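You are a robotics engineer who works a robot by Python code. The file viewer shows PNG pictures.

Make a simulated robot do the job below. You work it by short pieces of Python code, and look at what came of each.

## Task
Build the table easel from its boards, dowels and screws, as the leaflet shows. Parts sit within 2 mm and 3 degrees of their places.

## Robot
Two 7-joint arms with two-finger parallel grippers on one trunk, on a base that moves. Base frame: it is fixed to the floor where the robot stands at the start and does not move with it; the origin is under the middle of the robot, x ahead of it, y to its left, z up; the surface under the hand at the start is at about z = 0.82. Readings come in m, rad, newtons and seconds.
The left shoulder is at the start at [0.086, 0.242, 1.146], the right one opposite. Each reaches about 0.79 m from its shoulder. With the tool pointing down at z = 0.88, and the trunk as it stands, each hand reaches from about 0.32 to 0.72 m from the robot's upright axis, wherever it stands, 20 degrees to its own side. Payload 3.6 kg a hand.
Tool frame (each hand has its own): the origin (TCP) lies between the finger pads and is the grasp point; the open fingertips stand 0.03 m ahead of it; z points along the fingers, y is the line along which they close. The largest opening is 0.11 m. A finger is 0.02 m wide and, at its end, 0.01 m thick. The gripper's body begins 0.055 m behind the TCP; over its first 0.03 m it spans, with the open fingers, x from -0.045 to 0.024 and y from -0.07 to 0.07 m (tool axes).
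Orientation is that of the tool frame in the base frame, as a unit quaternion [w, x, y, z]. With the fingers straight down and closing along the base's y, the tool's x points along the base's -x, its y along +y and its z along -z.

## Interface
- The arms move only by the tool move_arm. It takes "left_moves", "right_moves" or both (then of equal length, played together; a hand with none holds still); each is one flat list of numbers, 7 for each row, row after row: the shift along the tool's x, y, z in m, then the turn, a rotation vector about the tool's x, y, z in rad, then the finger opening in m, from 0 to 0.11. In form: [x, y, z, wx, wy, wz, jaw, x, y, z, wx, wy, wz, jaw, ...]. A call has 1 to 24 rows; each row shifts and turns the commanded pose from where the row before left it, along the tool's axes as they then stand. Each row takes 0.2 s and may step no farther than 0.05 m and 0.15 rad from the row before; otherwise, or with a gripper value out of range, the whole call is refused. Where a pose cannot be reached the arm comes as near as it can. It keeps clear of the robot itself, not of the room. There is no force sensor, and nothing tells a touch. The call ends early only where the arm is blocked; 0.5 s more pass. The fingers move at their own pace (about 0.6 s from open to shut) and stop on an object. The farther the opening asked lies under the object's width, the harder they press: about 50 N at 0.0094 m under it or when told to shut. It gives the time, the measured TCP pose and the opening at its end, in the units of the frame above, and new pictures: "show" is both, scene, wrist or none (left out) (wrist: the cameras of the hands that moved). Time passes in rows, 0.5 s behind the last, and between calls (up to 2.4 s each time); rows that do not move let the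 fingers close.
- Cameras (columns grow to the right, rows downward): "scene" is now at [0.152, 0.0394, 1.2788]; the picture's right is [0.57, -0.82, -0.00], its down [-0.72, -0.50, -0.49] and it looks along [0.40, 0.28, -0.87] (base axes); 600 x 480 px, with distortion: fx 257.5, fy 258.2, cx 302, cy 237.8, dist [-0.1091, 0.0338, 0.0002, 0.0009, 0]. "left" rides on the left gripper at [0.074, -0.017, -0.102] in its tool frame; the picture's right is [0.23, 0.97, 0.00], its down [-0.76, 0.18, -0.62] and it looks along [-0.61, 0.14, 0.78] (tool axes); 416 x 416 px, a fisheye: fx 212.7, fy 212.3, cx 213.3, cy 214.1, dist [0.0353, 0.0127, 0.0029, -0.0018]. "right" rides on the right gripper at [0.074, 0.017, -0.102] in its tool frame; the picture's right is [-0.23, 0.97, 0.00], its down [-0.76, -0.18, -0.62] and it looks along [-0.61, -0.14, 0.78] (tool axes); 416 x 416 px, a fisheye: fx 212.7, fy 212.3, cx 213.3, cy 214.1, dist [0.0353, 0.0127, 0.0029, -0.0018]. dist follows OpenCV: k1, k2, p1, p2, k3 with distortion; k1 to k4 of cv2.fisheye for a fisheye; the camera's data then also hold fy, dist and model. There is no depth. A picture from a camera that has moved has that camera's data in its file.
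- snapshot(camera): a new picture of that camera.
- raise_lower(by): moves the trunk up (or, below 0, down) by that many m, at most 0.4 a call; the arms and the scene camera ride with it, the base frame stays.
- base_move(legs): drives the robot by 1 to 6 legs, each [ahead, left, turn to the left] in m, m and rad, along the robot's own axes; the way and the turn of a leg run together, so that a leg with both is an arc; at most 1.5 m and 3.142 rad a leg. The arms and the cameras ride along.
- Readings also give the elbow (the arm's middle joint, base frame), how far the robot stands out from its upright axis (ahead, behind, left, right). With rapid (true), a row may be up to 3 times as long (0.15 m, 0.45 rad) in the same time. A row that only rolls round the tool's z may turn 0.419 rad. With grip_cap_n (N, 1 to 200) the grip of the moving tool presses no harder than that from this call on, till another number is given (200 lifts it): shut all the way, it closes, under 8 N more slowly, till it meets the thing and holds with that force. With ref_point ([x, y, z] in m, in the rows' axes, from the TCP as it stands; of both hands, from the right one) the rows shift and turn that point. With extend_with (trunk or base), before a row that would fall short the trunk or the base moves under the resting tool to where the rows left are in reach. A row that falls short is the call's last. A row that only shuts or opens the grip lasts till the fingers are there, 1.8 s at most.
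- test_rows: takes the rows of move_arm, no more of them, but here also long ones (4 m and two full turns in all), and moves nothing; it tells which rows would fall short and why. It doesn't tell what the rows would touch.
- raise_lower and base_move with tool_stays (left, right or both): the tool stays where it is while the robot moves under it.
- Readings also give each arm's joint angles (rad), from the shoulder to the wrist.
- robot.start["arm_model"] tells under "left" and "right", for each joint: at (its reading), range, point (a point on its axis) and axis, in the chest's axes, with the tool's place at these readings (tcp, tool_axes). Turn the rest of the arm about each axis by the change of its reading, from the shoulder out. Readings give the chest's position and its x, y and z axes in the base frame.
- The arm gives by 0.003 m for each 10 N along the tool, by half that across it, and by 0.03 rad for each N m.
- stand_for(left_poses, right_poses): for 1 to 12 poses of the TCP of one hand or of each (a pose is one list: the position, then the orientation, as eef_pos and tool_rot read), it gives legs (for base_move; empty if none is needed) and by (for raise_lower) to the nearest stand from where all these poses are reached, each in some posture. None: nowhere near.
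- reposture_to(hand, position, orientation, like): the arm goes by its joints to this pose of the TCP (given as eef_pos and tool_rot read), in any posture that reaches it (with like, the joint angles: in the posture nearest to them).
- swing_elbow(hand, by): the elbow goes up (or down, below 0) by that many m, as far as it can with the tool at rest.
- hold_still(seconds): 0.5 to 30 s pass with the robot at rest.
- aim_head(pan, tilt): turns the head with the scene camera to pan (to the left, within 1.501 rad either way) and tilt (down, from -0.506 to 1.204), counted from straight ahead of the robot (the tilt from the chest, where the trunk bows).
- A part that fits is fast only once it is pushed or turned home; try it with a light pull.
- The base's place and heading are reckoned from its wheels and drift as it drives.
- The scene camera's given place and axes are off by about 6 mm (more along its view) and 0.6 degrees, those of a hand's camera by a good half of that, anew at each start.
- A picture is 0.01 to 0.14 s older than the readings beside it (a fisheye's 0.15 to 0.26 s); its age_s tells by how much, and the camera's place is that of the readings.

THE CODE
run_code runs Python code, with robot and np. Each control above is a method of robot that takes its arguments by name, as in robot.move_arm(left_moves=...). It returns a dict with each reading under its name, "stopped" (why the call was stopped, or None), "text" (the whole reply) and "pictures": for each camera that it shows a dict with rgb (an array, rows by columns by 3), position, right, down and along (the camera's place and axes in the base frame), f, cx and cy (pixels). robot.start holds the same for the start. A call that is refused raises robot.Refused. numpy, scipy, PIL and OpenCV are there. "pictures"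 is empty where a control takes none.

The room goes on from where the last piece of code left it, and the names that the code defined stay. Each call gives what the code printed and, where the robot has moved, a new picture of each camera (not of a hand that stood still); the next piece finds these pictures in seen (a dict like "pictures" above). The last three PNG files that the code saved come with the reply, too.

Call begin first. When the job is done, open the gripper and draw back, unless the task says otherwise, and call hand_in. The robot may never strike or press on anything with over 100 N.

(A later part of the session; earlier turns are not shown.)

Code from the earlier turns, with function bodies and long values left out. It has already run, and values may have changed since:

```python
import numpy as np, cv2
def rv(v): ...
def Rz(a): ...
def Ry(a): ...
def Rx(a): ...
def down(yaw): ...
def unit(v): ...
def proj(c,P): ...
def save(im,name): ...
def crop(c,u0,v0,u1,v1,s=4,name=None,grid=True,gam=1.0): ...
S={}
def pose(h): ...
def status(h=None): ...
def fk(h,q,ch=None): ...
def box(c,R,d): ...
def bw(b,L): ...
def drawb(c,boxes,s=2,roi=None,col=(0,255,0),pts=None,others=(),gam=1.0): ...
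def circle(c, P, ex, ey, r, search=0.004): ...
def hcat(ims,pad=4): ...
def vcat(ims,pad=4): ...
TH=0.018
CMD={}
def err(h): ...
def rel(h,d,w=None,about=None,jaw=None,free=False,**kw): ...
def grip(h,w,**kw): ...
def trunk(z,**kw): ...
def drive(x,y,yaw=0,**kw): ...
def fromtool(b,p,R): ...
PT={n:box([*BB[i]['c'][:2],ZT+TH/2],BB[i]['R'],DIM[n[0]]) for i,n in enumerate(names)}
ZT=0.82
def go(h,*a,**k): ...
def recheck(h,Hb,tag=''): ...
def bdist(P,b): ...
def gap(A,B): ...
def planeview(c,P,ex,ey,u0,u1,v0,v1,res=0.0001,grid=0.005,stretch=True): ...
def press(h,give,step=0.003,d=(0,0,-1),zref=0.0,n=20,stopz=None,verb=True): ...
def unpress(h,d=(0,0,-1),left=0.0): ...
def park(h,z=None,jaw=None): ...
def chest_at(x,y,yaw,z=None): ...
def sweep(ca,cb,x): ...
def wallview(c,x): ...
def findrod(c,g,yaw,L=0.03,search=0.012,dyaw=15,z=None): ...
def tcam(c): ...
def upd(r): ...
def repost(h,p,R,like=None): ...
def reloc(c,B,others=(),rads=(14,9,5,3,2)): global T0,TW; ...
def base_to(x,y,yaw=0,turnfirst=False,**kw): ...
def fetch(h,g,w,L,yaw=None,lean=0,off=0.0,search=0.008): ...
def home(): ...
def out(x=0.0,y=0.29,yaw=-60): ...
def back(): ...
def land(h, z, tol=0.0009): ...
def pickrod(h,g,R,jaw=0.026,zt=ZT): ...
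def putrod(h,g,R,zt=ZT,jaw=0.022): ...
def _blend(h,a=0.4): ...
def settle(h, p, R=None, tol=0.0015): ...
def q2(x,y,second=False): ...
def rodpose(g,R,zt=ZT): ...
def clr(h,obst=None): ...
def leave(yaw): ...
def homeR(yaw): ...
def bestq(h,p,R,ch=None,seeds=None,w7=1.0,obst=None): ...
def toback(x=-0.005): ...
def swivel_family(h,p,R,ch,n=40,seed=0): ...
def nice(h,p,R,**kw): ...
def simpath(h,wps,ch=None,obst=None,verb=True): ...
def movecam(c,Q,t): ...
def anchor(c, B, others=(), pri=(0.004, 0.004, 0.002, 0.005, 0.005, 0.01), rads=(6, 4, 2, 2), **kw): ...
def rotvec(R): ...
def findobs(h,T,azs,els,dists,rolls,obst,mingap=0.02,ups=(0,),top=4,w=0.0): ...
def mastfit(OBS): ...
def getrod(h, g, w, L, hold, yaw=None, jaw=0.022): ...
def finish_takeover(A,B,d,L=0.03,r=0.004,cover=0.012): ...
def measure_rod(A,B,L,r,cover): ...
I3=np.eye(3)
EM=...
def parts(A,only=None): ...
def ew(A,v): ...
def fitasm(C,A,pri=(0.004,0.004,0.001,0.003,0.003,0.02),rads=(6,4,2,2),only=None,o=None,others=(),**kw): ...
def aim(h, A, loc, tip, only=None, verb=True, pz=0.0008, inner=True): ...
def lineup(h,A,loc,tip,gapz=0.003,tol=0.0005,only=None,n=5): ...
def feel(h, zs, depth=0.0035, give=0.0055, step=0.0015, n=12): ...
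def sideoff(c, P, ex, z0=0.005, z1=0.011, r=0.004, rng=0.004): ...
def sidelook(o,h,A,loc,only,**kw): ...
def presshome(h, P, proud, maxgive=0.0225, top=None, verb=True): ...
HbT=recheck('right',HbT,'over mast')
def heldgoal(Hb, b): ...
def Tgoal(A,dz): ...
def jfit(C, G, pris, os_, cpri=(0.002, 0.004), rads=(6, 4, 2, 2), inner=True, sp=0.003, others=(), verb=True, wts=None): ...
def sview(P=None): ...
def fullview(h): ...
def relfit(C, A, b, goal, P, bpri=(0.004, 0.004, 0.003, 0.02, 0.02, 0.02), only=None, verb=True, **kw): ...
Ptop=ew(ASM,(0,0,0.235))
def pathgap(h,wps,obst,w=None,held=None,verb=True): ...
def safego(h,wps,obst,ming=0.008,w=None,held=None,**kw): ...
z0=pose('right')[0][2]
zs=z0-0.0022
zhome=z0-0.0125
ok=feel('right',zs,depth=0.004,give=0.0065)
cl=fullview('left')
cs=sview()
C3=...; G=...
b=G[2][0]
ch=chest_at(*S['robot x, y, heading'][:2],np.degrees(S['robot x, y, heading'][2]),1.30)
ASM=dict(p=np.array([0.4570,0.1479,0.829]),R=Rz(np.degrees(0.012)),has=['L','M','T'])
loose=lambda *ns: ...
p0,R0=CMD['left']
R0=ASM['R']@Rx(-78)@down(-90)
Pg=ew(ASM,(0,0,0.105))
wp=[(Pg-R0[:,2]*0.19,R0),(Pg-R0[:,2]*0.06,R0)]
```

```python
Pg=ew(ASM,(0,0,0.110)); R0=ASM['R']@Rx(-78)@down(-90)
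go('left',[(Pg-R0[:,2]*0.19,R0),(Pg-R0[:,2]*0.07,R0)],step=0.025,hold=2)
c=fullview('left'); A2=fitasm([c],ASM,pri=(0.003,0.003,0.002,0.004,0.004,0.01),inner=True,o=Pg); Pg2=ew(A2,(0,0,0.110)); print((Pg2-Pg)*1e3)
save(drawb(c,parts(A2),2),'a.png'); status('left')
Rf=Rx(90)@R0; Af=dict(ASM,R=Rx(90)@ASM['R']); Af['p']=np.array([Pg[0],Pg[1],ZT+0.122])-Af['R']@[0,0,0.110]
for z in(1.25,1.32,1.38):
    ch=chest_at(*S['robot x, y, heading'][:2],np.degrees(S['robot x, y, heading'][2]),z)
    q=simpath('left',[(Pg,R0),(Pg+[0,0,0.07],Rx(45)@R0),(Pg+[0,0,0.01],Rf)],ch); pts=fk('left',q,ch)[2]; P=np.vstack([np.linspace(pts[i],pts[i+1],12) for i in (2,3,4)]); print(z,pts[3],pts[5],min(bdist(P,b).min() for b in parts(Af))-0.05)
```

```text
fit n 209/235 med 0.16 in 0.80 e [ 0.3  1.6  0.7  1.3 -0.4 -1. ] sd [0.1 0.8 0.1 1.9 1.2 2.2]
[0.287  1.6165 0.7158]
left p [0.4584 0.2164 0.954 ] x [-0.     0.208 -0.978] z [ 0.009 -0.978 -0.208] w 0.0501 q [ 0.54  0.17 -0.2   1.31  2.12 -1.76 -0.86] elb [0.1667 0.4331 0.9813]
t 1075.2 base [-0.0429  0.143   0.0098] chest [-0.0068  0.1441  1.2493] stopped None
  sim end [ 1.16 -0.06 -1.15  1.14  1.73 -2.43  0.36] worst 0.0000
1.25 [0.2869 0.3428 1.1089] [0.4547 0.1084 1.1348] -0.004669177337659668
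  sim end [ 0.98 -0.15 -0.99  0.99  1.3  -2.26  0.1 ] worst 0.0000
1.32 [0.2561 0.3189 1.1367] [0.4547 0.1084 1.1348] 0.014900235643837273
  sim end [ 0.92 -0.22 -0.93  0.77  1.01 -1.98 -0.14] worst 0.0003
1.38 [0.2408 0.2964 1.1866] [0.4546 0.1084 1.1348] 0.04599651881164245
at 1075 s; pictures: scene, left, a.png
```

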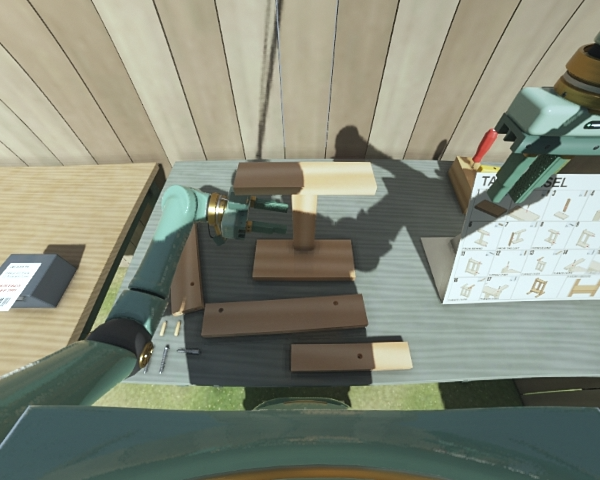

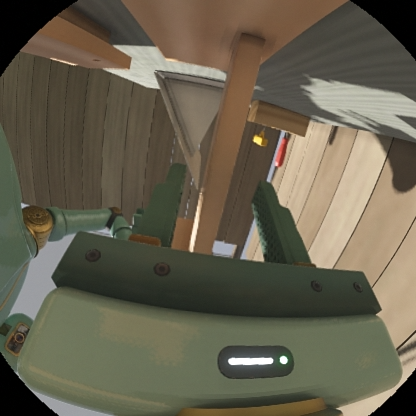

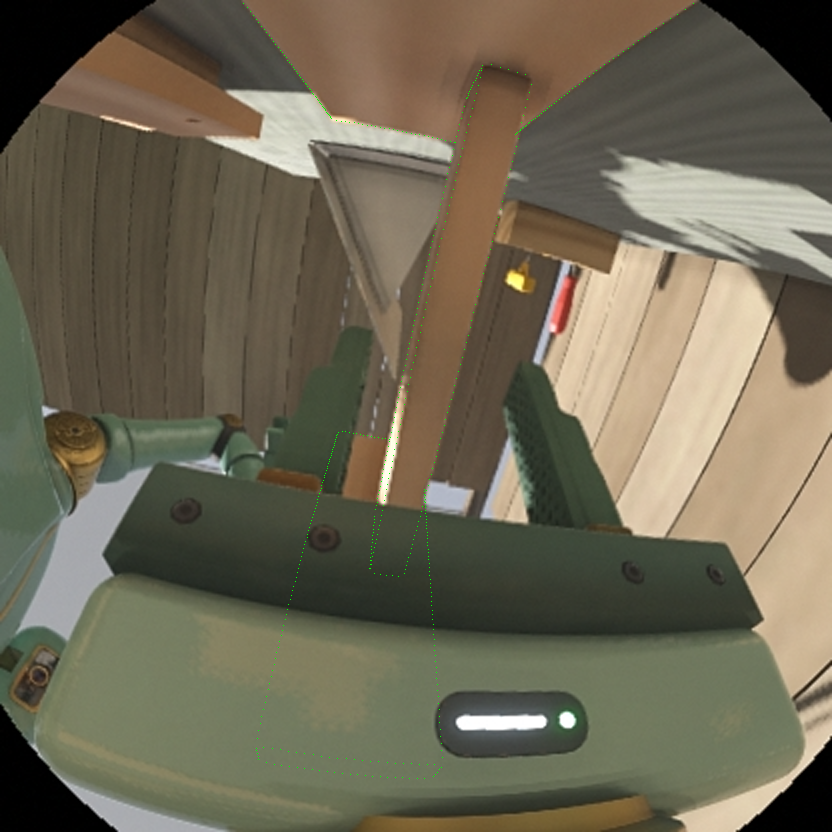

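```python
Pg=ew(A2,(0,0.010,0.112)); Pg[1]-=0.001
go('left',[(Pg,R0)],step=0.015,hold=2,free=False); print(grip('left',0.0),err('left'))
def inhand(h,A):
    p,R=pose(h); return dict(p=(A['p']-p)@R,R=R.T@A['R'],has=A['has'])
def outhand(HA,p,R): return dict(p=p+R@HA['p'],R=R@HA['R'],has=HA['has'])
HA=inhand('left',ASM)
rel('left',(0,0,0.03),step=0.008,hold=3,free=False); print(err('left'),S['left_width'])
def checkframe(h,HA,extra=(),split=True):
    cl=fullview(h); cs=sview(); A=outhand(HA,*pose(h)); o=pose(h)[0]
    G,C,cov=jfit([cl,cs],[parts(A)],[(0.003,0.003,0.003,0.03,0.03,0.03)],[o],rads=(8,5,3,2,2))
    Q=G[0][0]['R']@parts(A)[0]['R'].T; A2=dict(A,p=G[0][0]['c']+Q@(A['p']-parts(A)[0]['c']),R=Q@A['R']); print('  frame turned',(rotvec(Q)*1e3).round(0),'moved',((A2['p']+Q@(o-A['p'])-o)*1e3).round(1))
    if split:
        G,C,cov=jfit(C,[[b] for b in parts(A2)],[(0.001,0.001,0.001,0.02,0.02,0.02)]*len(A['has']),[b['c'] for b in parts(A2)],rads=(4,3,2),verb=False)
        print('  parts',{n:(rotvec(A2['R'].T@g[0]['R'])*1e3).round(0) for n,g in zip(A['has'],G)})
    save(drawb(C[1],parts(A2),4,(190,110,430,330)),'b.png'); return A2
A3=checkframe('left',HA)
```

```text
0.0175 (array([-0.002 ,  0.0002,  0.0001]), array([ 0.0018, -0.0014,  0.0002]))
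(array([-0.0029,  0.0003, -0.002 ]), array([-0.0011,  0.0004, -0.0027])) 0.0176
  jfit v0g0:125/0.18 v1g0:365/0.12
  frame turned [-2.  3.  1.] moved [-0.4 -0.2 -1.4]
  parts {'L': array([-7.,  6., -5.]), 'M': array([ 1., -0., -2.]), 'T': array([-5., -4.,  2.])}
at 1079 s; pictures: scene, left, b.png
```

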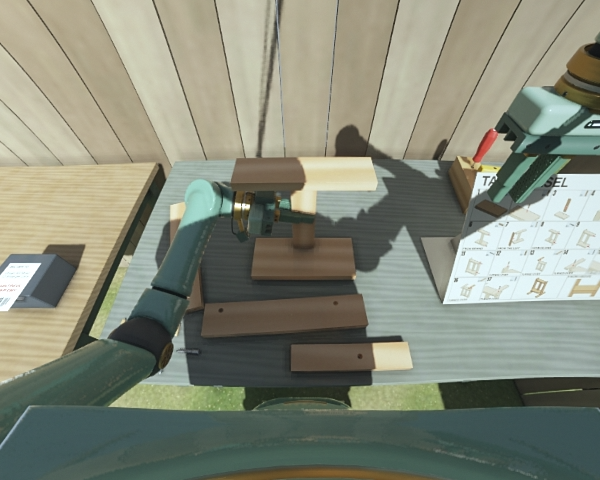

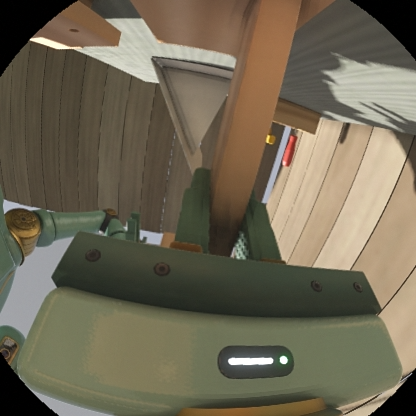

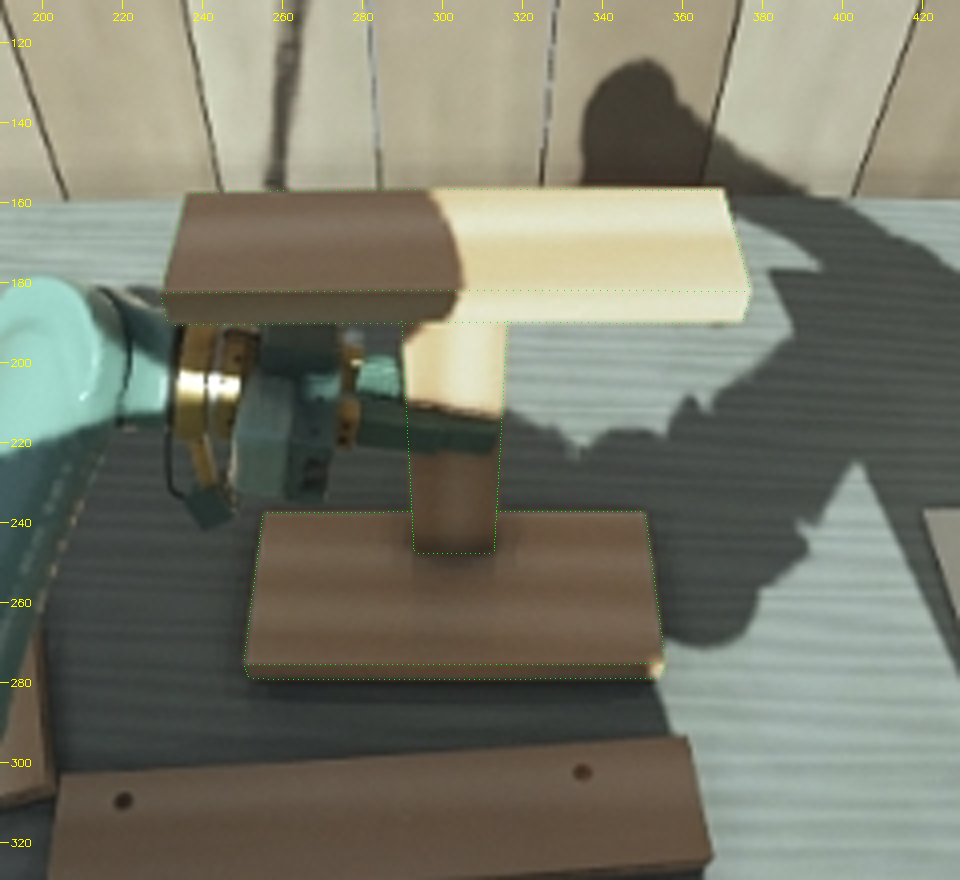

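```python
src='''
CORN=np.array([[i,j,k] for i in(-1,1) for j in(-1,1) for k in(-1,1)],float)
def inhand(h,A):
    p,R=pose(h); return dict(p=(A['p']-p)@R,R=R.T@A['R'],has=A['has'])
def outhand(HA,p,R): return dict(p=p+R@HA['p'],R=R@HA['R'],has=HA['has'])
def lowest(A): return min(bw(b,CORN)[:,2].min() for b in parts(A))
def rollwps(HA,xy,R0,axis,angs,clear=0.02):
    out=[]
    for a in angs:
        R=rv(unit(axis)*np.radians(a))@R0; p=np.array([xy[0],xy[1],0.]); p[2]=ZT+clear-lowest(outhand(HA,p,R)); out.append((p,R))
    return out
def forearm(h,B,q=None,ch=None):
    pts=fk(h,S[h+'_joint angles'] if q is None else q,ch)[2]; P=np.vstack([np.linspace(pts[i],pts[i+1],14) for i in (2,3,4)]); return min(bdist(P,b).min() for b in B)-0.05
'''
open('helpers22.py','w').write(src); exec(src)
HA=inhand('left',A3)
trunk(1.33,tool_stays='left'); status('left')
wp=rollwps(HA,Pg,R0,ASM['R'][:,0],np.arange(7.5,46,7.5)); simpath('left',wp)
go('left',wp,step=0.015,rstep=0.07,hold=2,free=False); status('left'); print(forearm('left',parts(outhand(HA,*pose('left')))))
A3=checkframe('left',HA)
```

```text
left p [0.4556 0.1577 0.9709] x [-0.003  0.207 -0.978] z [ 0.013 -0.978 -0.207] w 0.0176 q [ 0.57 -0.01 -0.18  0.94  1.97 -1.68 -1.14] elb [0.1729 0.383  1.0722]
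t 1081.0 base [-0.0429  0.143   0.0098] chest [-0.023   0.1443  1.3302] stopped None
  sim end [ 0.76  0.1  -0.6   1.37  1.56 -1.9  -0.28] worst 0.0000
left p [0.4575 0.1596 1.0227] x [-0.003  0.838 -0.546] z [ 0.003 -0.546 -0.838] w 0.0176 q [ 0.77  0.12 -0.61  1.38  1.57 -1.89 -0.29] elb [0.2163 0.4068 1.1087]
t 1083.9 base [-0.0429  0.143   0.0098] chest [-0.0229  0.1445  1.3302] stopped None
0.06124090383989046
  jfit v0g0:82/0.12 v1g0:372/0.14
  frame turned [ -3.   1. -10.] moved [-1.5  0.1 -0.4]
  parts {'L': array([ 3., -6., -1.]), 'M': array([-3.,  1., -3.]), 'T': array([-1., -5.,  5.])}
at 1084 s; pictures: scene, right, left, b.png
```

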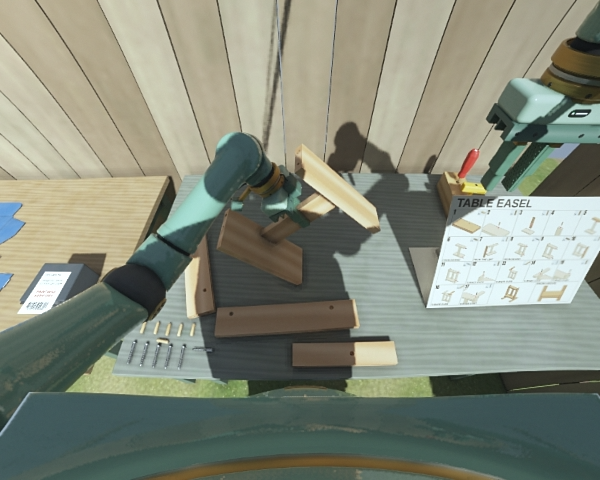

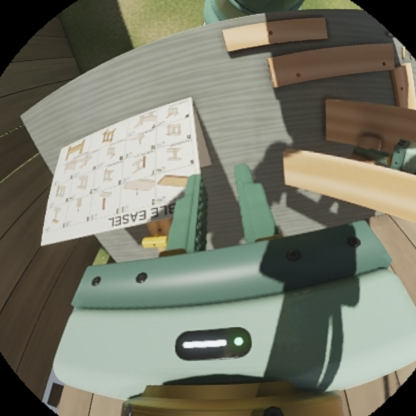

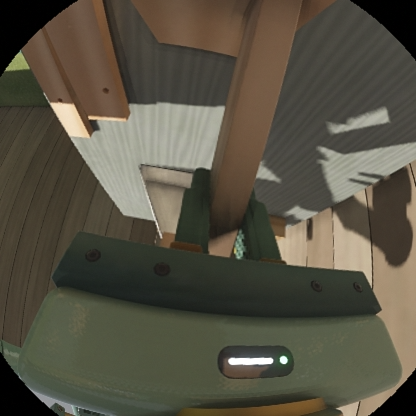

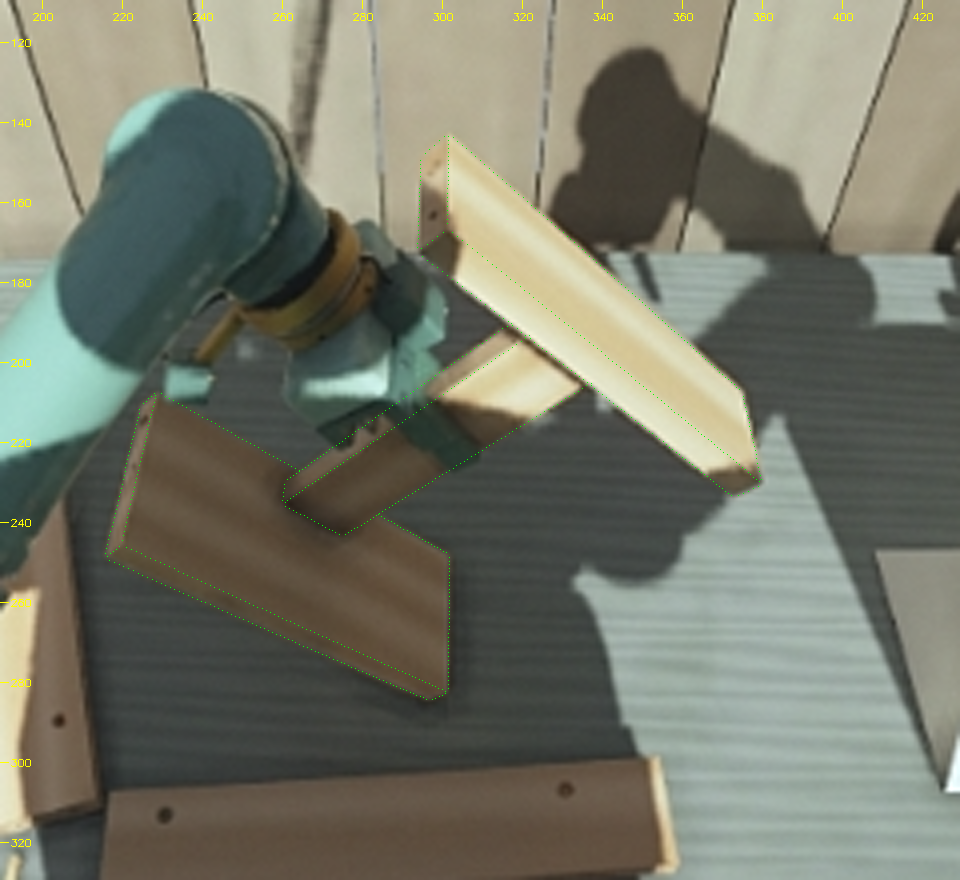

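```python
trunk(1.39,tool_stays='left')
xy=Pg+[0,0.012,0]
for angs in (np.arange(52.5,76,7.5),np.arange(80,91,5)):
    wp=rollwps(HA,xy,R0,ASM['R'][:,0],angs); q=simpath('left',wp); g=forearm('left',parts(outhand(HA,*wp[-1])),q); print('pred',g)
    if g<0.02: break
    go('left',wp,step=0.015,rstep=0.07,hold=2,free=False); print('real',forearm('left',parts(outhand(HA,*pose('left')))),S['left_joint angles'])
A3=checkframe('left',HA); print(A3['p'],A3['R'],lowest(A3))
```

```text
sim end [ 0.84 -0.04 -0.82  1.03  1.24 -1.99 -0.2 ] worst 0.0000
pred 0.053530473498270614
real 0.054769962441919715 [0.843, -0.035, -0.826, 1.037, 1.243, -1.983, -0.211]
  sim end [ 0.93 -0.2  -0.96  0.7   1.09 -1.95 -0.2 ] worst 0.0001
pred 0.055617740338156474
real 0.05622179097325507 [0.929, -0.194, -0.955, 0.709, 1.089, -1.953, -0.192]
  jfit v0g0:91/0.10 v1g0:182/0.19
  frame turned [11. 14. -3.] moved [0.  0.7 0.6]
  parts {'L': array([ 3.,  9., -5.]), 'M': array([-4., -2.,  0.]), 'T': array([-0.,  6., -0.])}
[0.4577 0.2832 0.9642] [[ 0.9999  0.0052  0.014 ]
 [ 0.0141 -0.0056 -0.9999]
 [-0.0052  1.     -0.0057]] 0.840674407633743
at 1090 s; pictures: scene, right, left, b.png
```

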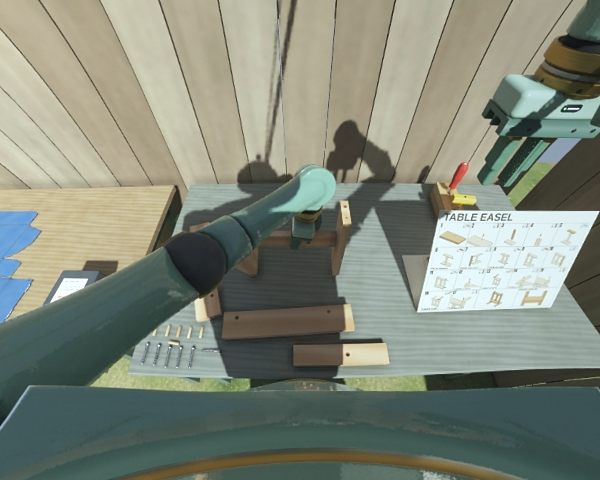

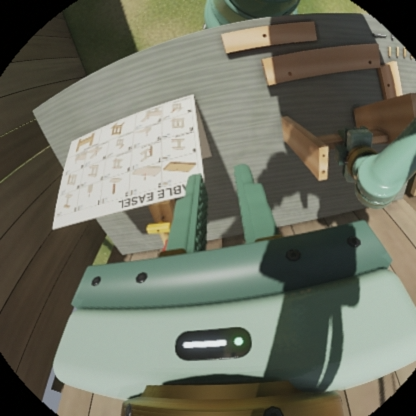

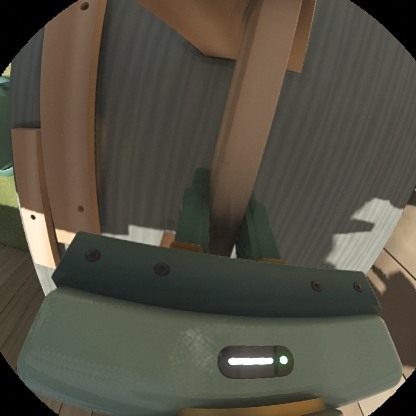

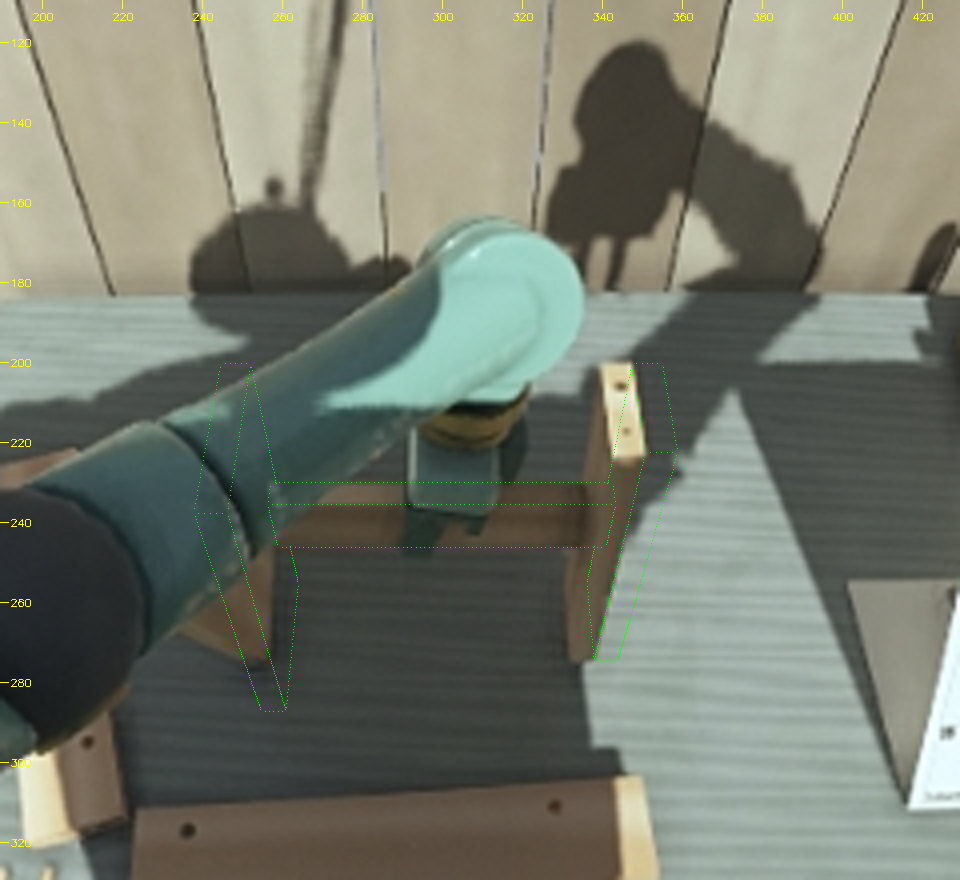

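```python
cl=fullview('left'); cr=fullview('right'); cs=sview(); A=outhand(HA,*pose('left'))
def tw(A,n,a):
    b=parts(A,[n])[0]; Q=rv(A['R'][:,2]*np.radians(a)); return box(A['p']+Q@(b['c']-A['p']),Q@b['R'],b['d'])
ims=[drawb(cl,[tw(A,'L',a)]+parts(A,['M','T']),2,(40,0,400,200),gam=0.7) for a in(0,10,20)]
ims2=[drawb(cr,[tw(A,'L',a)]+parts(A,['M','T']),3,(260,60,416,200),gam=0.7) for a in(0,10,20)]
save(vcat([hcat([a,b]) for a,b in zip(ims,ims2)]),'a.png'); print(err('left'))
```

```text
(array([ 0.0009, -0.0022,  0.0005]), array([-0.0024, -0.008 ,  0.0004]))
at 1090 s; pictures: a.png
```

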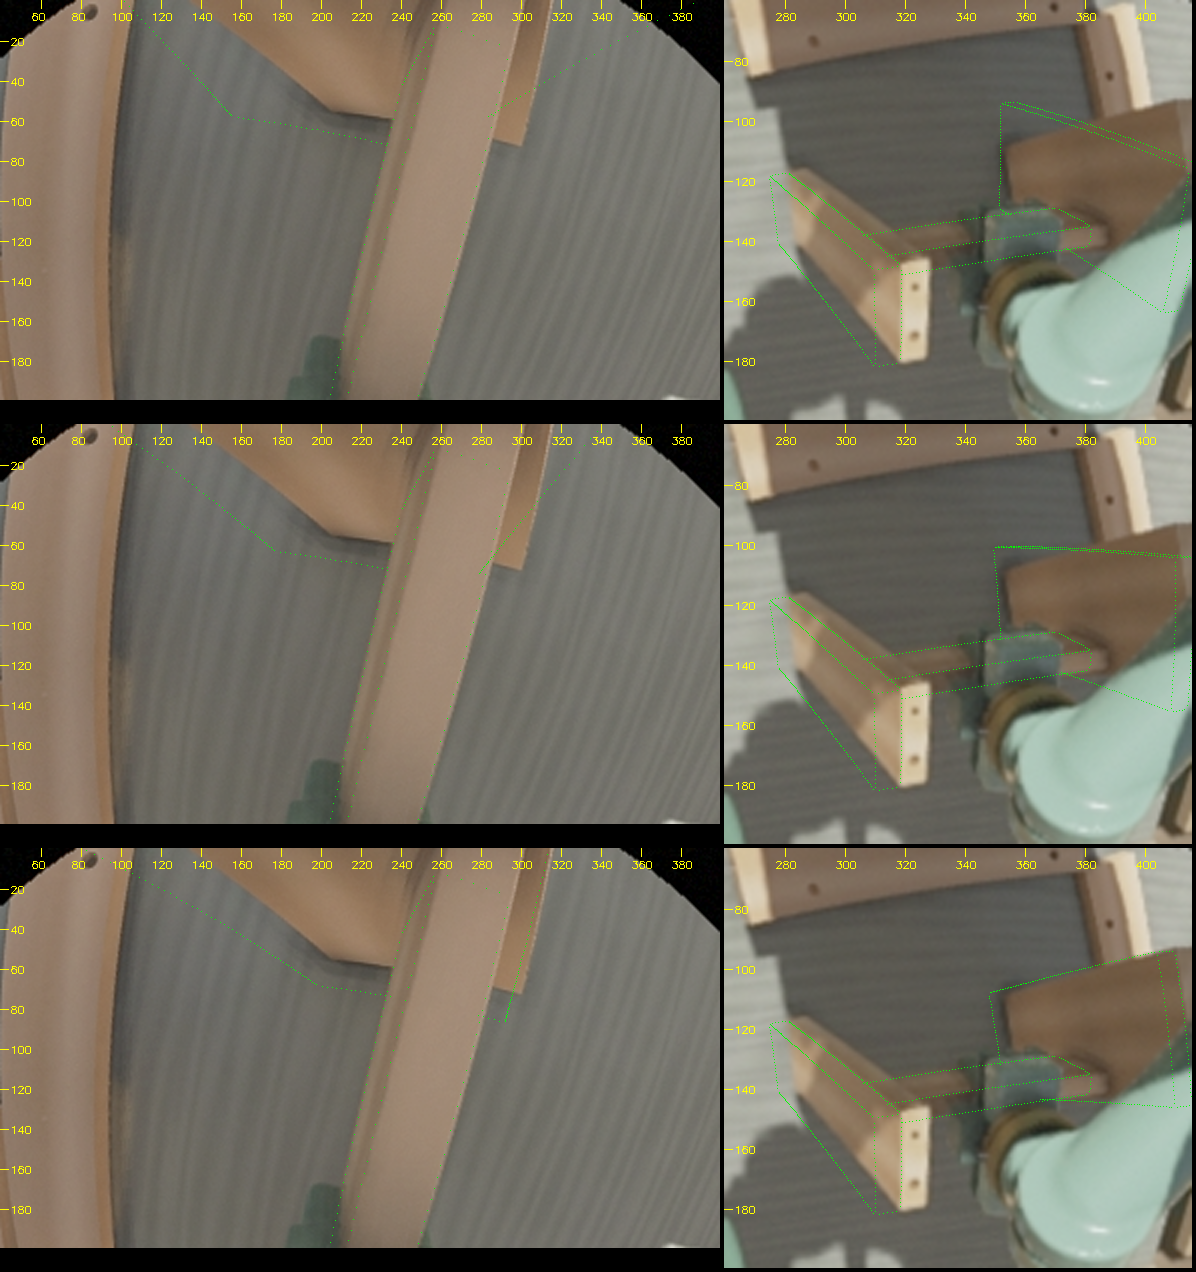

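```python
A1=dict(A,p=A['p']+[0,0.014,0]); Lb=tw(A1,'L',22)
G,C,cov=jfit([cl,cr,cs],[parts(A1,['M','T']),[Lb]],[(0.003,0.006,0.004,0.05,0.02,0.02),(0.003,0.006,0.004,0.05,0.1,0.03)],[pose('left')[0],A1['p']],rads=(8,6,4,3,2,2),cpri=(0.001,0.003))
M2,T2=G[0]; L2=G[1][0]
for n,b in zip('MTL',(M2,T2,L2)): print(n,b['c'],np.degrees(rotvec(b['R']@Rx(-90))).round(1),'low',bw(b,CORN)[:,2].min())
print('ledge axis pt',L2['c']+L2['R']@[0.0315,0,0],'mast says',M2['c']-M2['R']@[0,0,0.122])
save(hcat([drawb(C[0],[M2,T2,L2],2,(40,0,400,260),gam=0.7),drawb(C[1],[M2,T2,L2],4,(260,60,416,200),gam=0.7)]),'a.png'); save(drawb(C[2],[M2,T2,L2],4,(190,150,400,310)),'b.png')
```

```text
jfit v0g0:100/0.29 v0g1:143/0.17 v1g0:347/0.11 v1g1:95/0.15 v2g0:202/0.19 v2g1:116/0.32
M [0.4582 0.175  0.9665] [-0.4 -0.4  0.5] low 0.9407888021427145
T [0.4484 0.0527 0.9674] [-0.4 -0.4  0.5] low 0.8450552373234161
L [0.4285 0.3001 0.9527] [ -0.8 -22.2   1.5] low 0.8189983123120195
ledge axis pt [0.4576 0.301  0.9646] mast says [0.4572 0.297  0.9655]
at 1090 s; pictures: a.png, b.png
```

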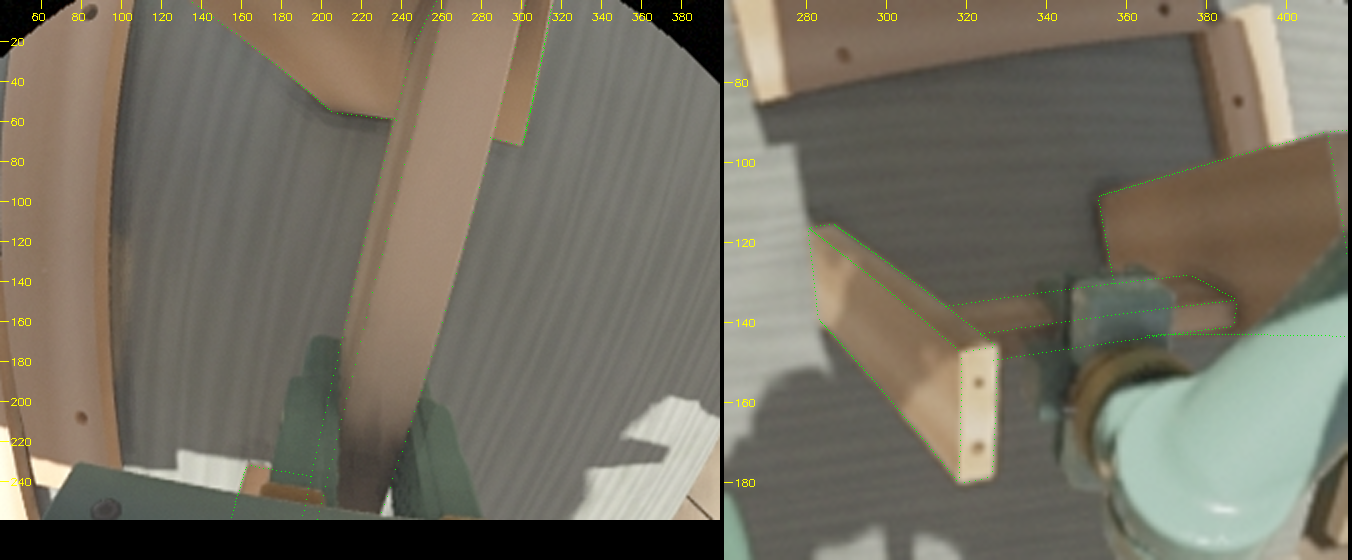

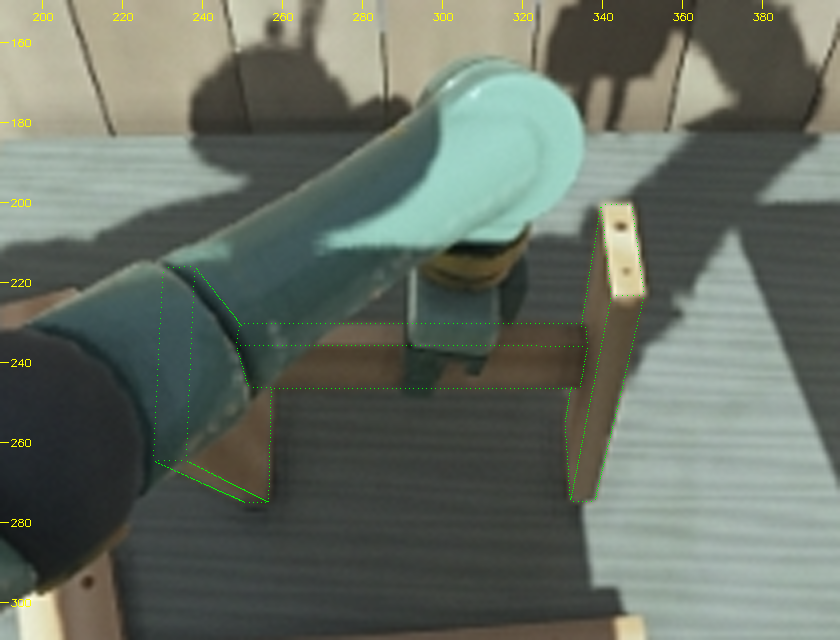

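```python
p_before=pose('left')[0]; b=S['robot x, y, heading']
drive(b[0]+0.05,b[1]+0.02,np.degrees(b[2]),tool_stays='left'); status(); print((pose('left')[0]-p_before)*1e3)
def fitstate(M2,T2,L2,hands=('left','right')):
    C=[fullview(h) for h in hands]+[sview()]
    G,C,cov=jfit(C,[[M2,T2],[L2]],[(0.003,0.005,0.003,0.03,0.02,0.02),(0.003,0.005,0.003,0.03,0.05,0.03)],[M2['c'],L2['c']+L2['R']@[0.0315,0,0]],rads=(6,4,3,2,2),cpri=(0.001,0.003))
    M2,T2=G[0]; L2=G[1][0]
    for n,b in zip('MTL',(M2,T2,L2)): print(n,b['c'],np.degrees(rotvec(b['R']@Rx(-90))).round(1),'low %.4f'%bw(b,CORN)[:,2].min())
    print('ledge axis pt',L2['c']+L2['R']@[0.0315,0,0],'mast says',M2['c']-M2['R']@[0,0,0.122])
    save(hcat([drawb(C[0],[M2,T2,L2],2,gam=0.7),drawb(C[1],[M2,T2,L2],2,gam=0.7)]),'a.png')
    return M2,T2,L2
M2,T2,L2=fitstate(M2,T2,L2)
```

```text
left p [0.4591 0.1704 0.9741] x [-0.014  0.978  0.207] z [ 0.004  0.207 -0.978] w 0.0176 q [ 0.78 -0.15 -0.94  1.02  1.13 -2.19  0.05] elb [0.2549 0.3384 1.1762]
right p [ 0.3815 -0.1004  1.3183] x [-1.    -0.002  0.002] z [-0.002  0.    -1.   ] w 0.022 q [ 2.17  1.02 -1.86  2.05  2.58 -1.99  1.66] elb [ 0.2043 -0.3279  1.4819]
t 1091.2 base [0.0059 0.1621 0.0138] chest [0.0185 0.1643 1.3893] stopped None
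[1.0191 2.0836 0.1   ]
  jfit v0g0:97/0.21 v0g1:141/0.13 v1g0:321/0.15 v1g1:87/0.16 v2g0:153/0.26 v2g1:134/0.47
M [0.4589 0.177  0.9669] [-0.4 -0.6  0.8] low 0.9413
T [0.4498 0.0546 0.9675] [-0.4 -0.6  0.8] low 0.8451
L [0.4289 0.3025 0.9527] [ -0.6 -23.3   2.3] low 0.8190
ledge axis pt [0.4578 0.3038 0.9651] mast says [0.4573 0.2989 0.9661]
at 1091 s; pictures: scene, right, a.png
```

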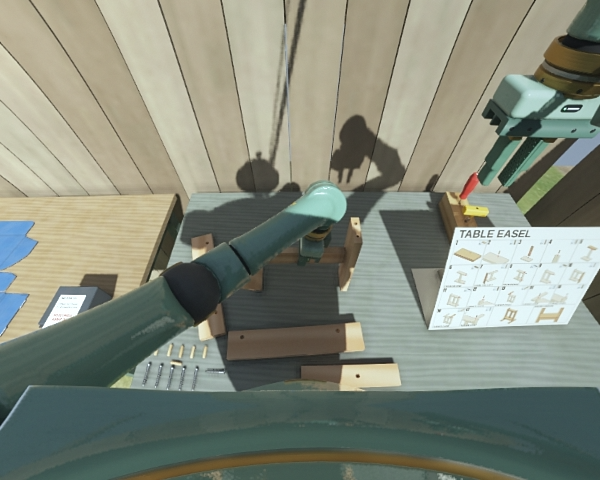

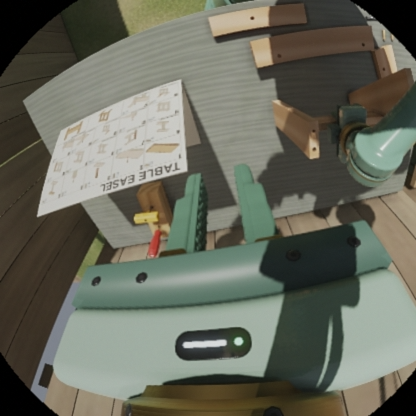

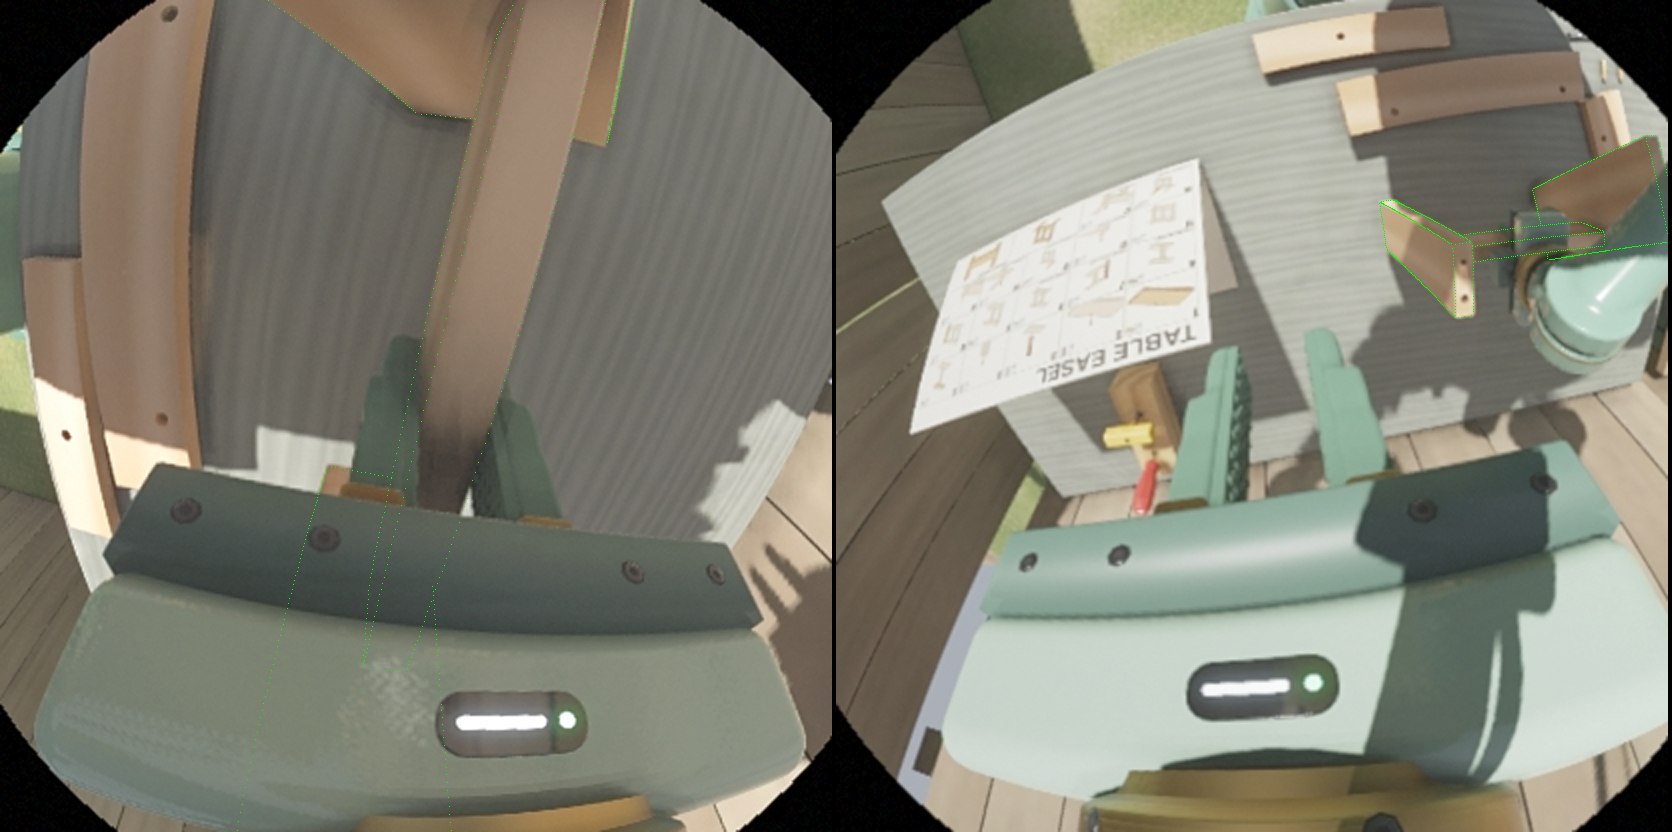

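```python
rr=lambda t:np.array([0.086*np.cos(np.radians(t))-0.122*np.sin(np.radians(t)),0,0.086*np.sin(np.radians(t))+0.122*np.cos(np.radians(t))])
pS,RS=CMD['left']; th0=23.3
def twistbox(b,da,about): Q=Ry(da); return box(about+Q@(b['c']-about),Q@b['R'],b['d'])
def mvb(b,d): return box(b['c']+d,b['R'],b['d'])
wp=[(pS+rr(t)-rr(th0)-[0,0,0.0005],None) for t in np.linspace(21,8,6)]
go('left',wp,hold=2,free=False); print(err('left'))
d=rr(8)-rr(th0); ax=L2['c']+L2['R']@[0.0315,0,0]
M2,T2,L2=fitstate(mvb(M2,d),mvb(T2,d),mvb(twistbox(L2,th0-8,ax),d))
```

```text
(array([-0.0019, -0.0002,  0.0027]), array([ 0.0135,  0.0024, -0.002 ]))
  jfit v0g0:100/0.19 v0g1:83/0.13 v1g0:345/0.17 v1g1:192/0.21 v2g0:218/0.18 v2g1:103/0.16
M [0.494  0.1757 0.9529] [ 0.2 -0.   0.5] low 0.9278
T [0.4841 0.0534 0.9525] [ 0.2 -0.   0.5] low 0.8305
L [0.4617 0.2998 0.9475] [ 0.5 -9.7  0.3] low 0.8180
ledge axis pt [0.4928 0.3    0.9529] mast says [0.493  0.2977 0.9534]
at 1093 s; pictures: scene, left, a.png
```

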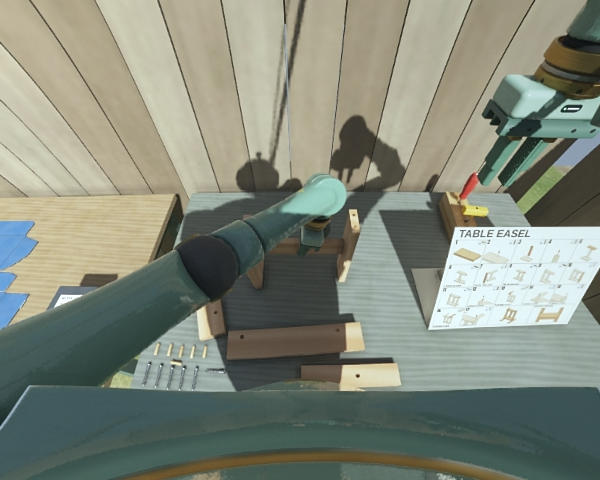

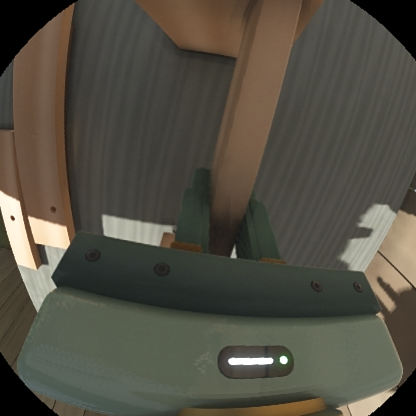

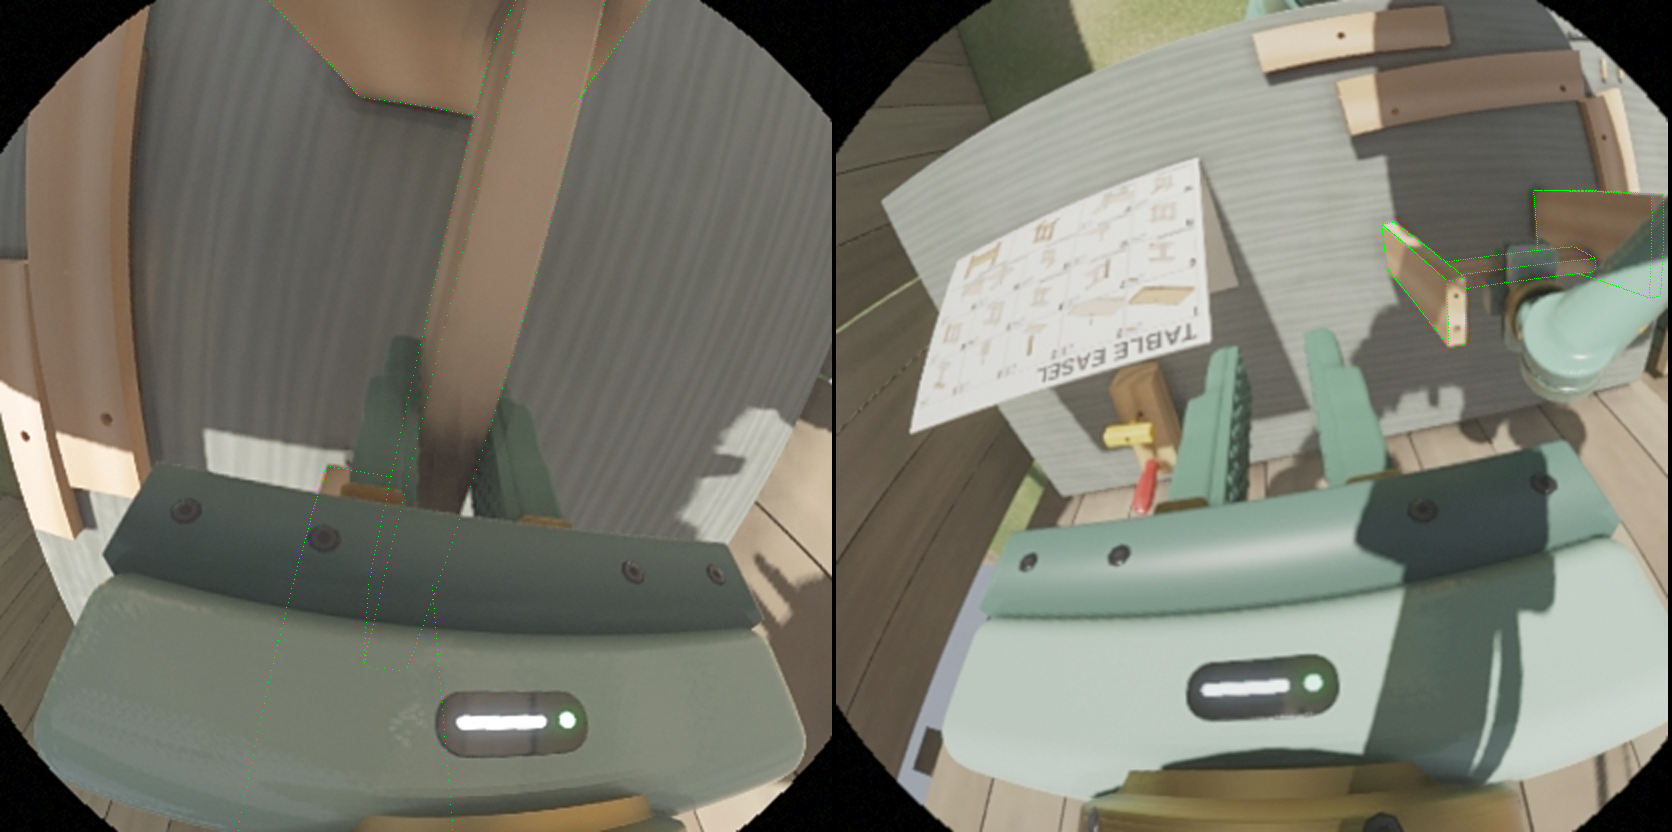

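```python
pS=pose('left')[0]; th0=9.7
wp=[(pS+rr(t)-rr(th0)-[0,0,0.0012],None) for t in np.linspace(8,0,5)]
go('left',wp,hold=2,free=False); print(err('left'))
press('left',0.005,step=0.0015)
d=pose('left')[0]-pS; ax=L2['c']+L2['R']@[0.0315,0,0]
M2,T2,L2=fitstate(mvb(M2,d),mvb(T2,d),mvb(twistbox(L2,th0,ax),d)); print(err('left'))
```

```text
TEST: left hand would fall short: row 5 (row 5: joint 2 at its end (1 is at the shoulder); short by 0.005 m and 0.0 rad; the last pose is in reach with the trunk moved by -0.1 m; with extend_with the robot looks for a place from which the rows are in reach)
Traceback (most recent call last):
  File "code156", line 3, in <module>
    go('left',wp,hold=2,free=False); print(err('left'))
    ~~^^^^^^^^^^^^^^^^^^^^^^^^^^^^^
RuntimeError: falls short
at 1093 s; pictures: scene
```

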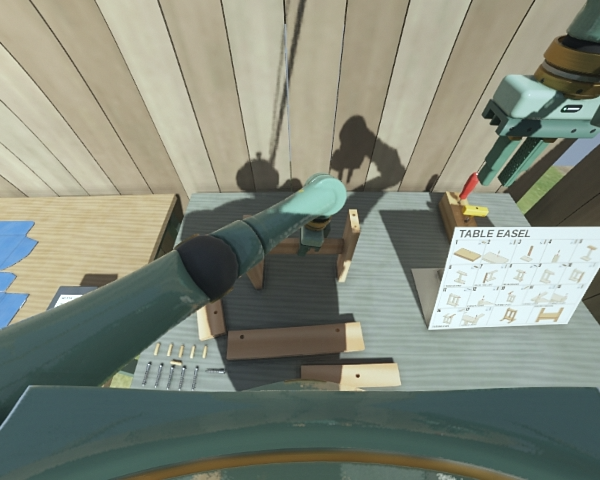

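```python
trunk(1.36,tool_stays='left'); print(pose('left')[0]-pS, forearm('left',[M2,T2,L2]))
go('left',wp,hold=2,free=False); print(err('left'))
press('left',0.005,step=0.0015)
d=pose('left')[0]-pS; ax=L2['c']+L2['R']@[0.0315,0,0]
M2,T2,L2=fitstate(mvb(M2,d),mvb(T2,d),mvb(twistbox(L2,th0,ax),d)); print(err('left'), forearm('left',[M2,T2,L2]))
```

```text
[-0.0002  0.0011 -0.0008] 0.049664950004866135
(array([-0.0002,  0.0004,  0.0016]), array([-0.0079,  0.0038,  0.0032]))
  (z,give) 950.7/3.1 950.7/4.6 lat [-0.2  0.3]
  jfit v0g0:92/0.15 v0g1:74/0.08 v1g0:371/0.17 v1g1:150/0.22 v2g0:218/0.14 v2g1:115/0.17
M [0.5154 0.1763 0.9407] [-0.1  0.2  0.3] low 0.9157
T [0.5054 0.054  0.9411] [-0.1  0.2  0.3] low 0.8189
L [0.4827 0.3006 0.9414] [0.1 0.2 0.4] low 0.8193
ledge axis pt [0.5142 0.3008 0.9414] mast says [0.5147 0.2983 0.9404]
(array([-0.0002,  0.0003,  0.0046]), array([-0.0079,  0.0038,  0.0032])) 0.04957315895366696
at 1097 s; pictures: scene, right, left, a.png
```

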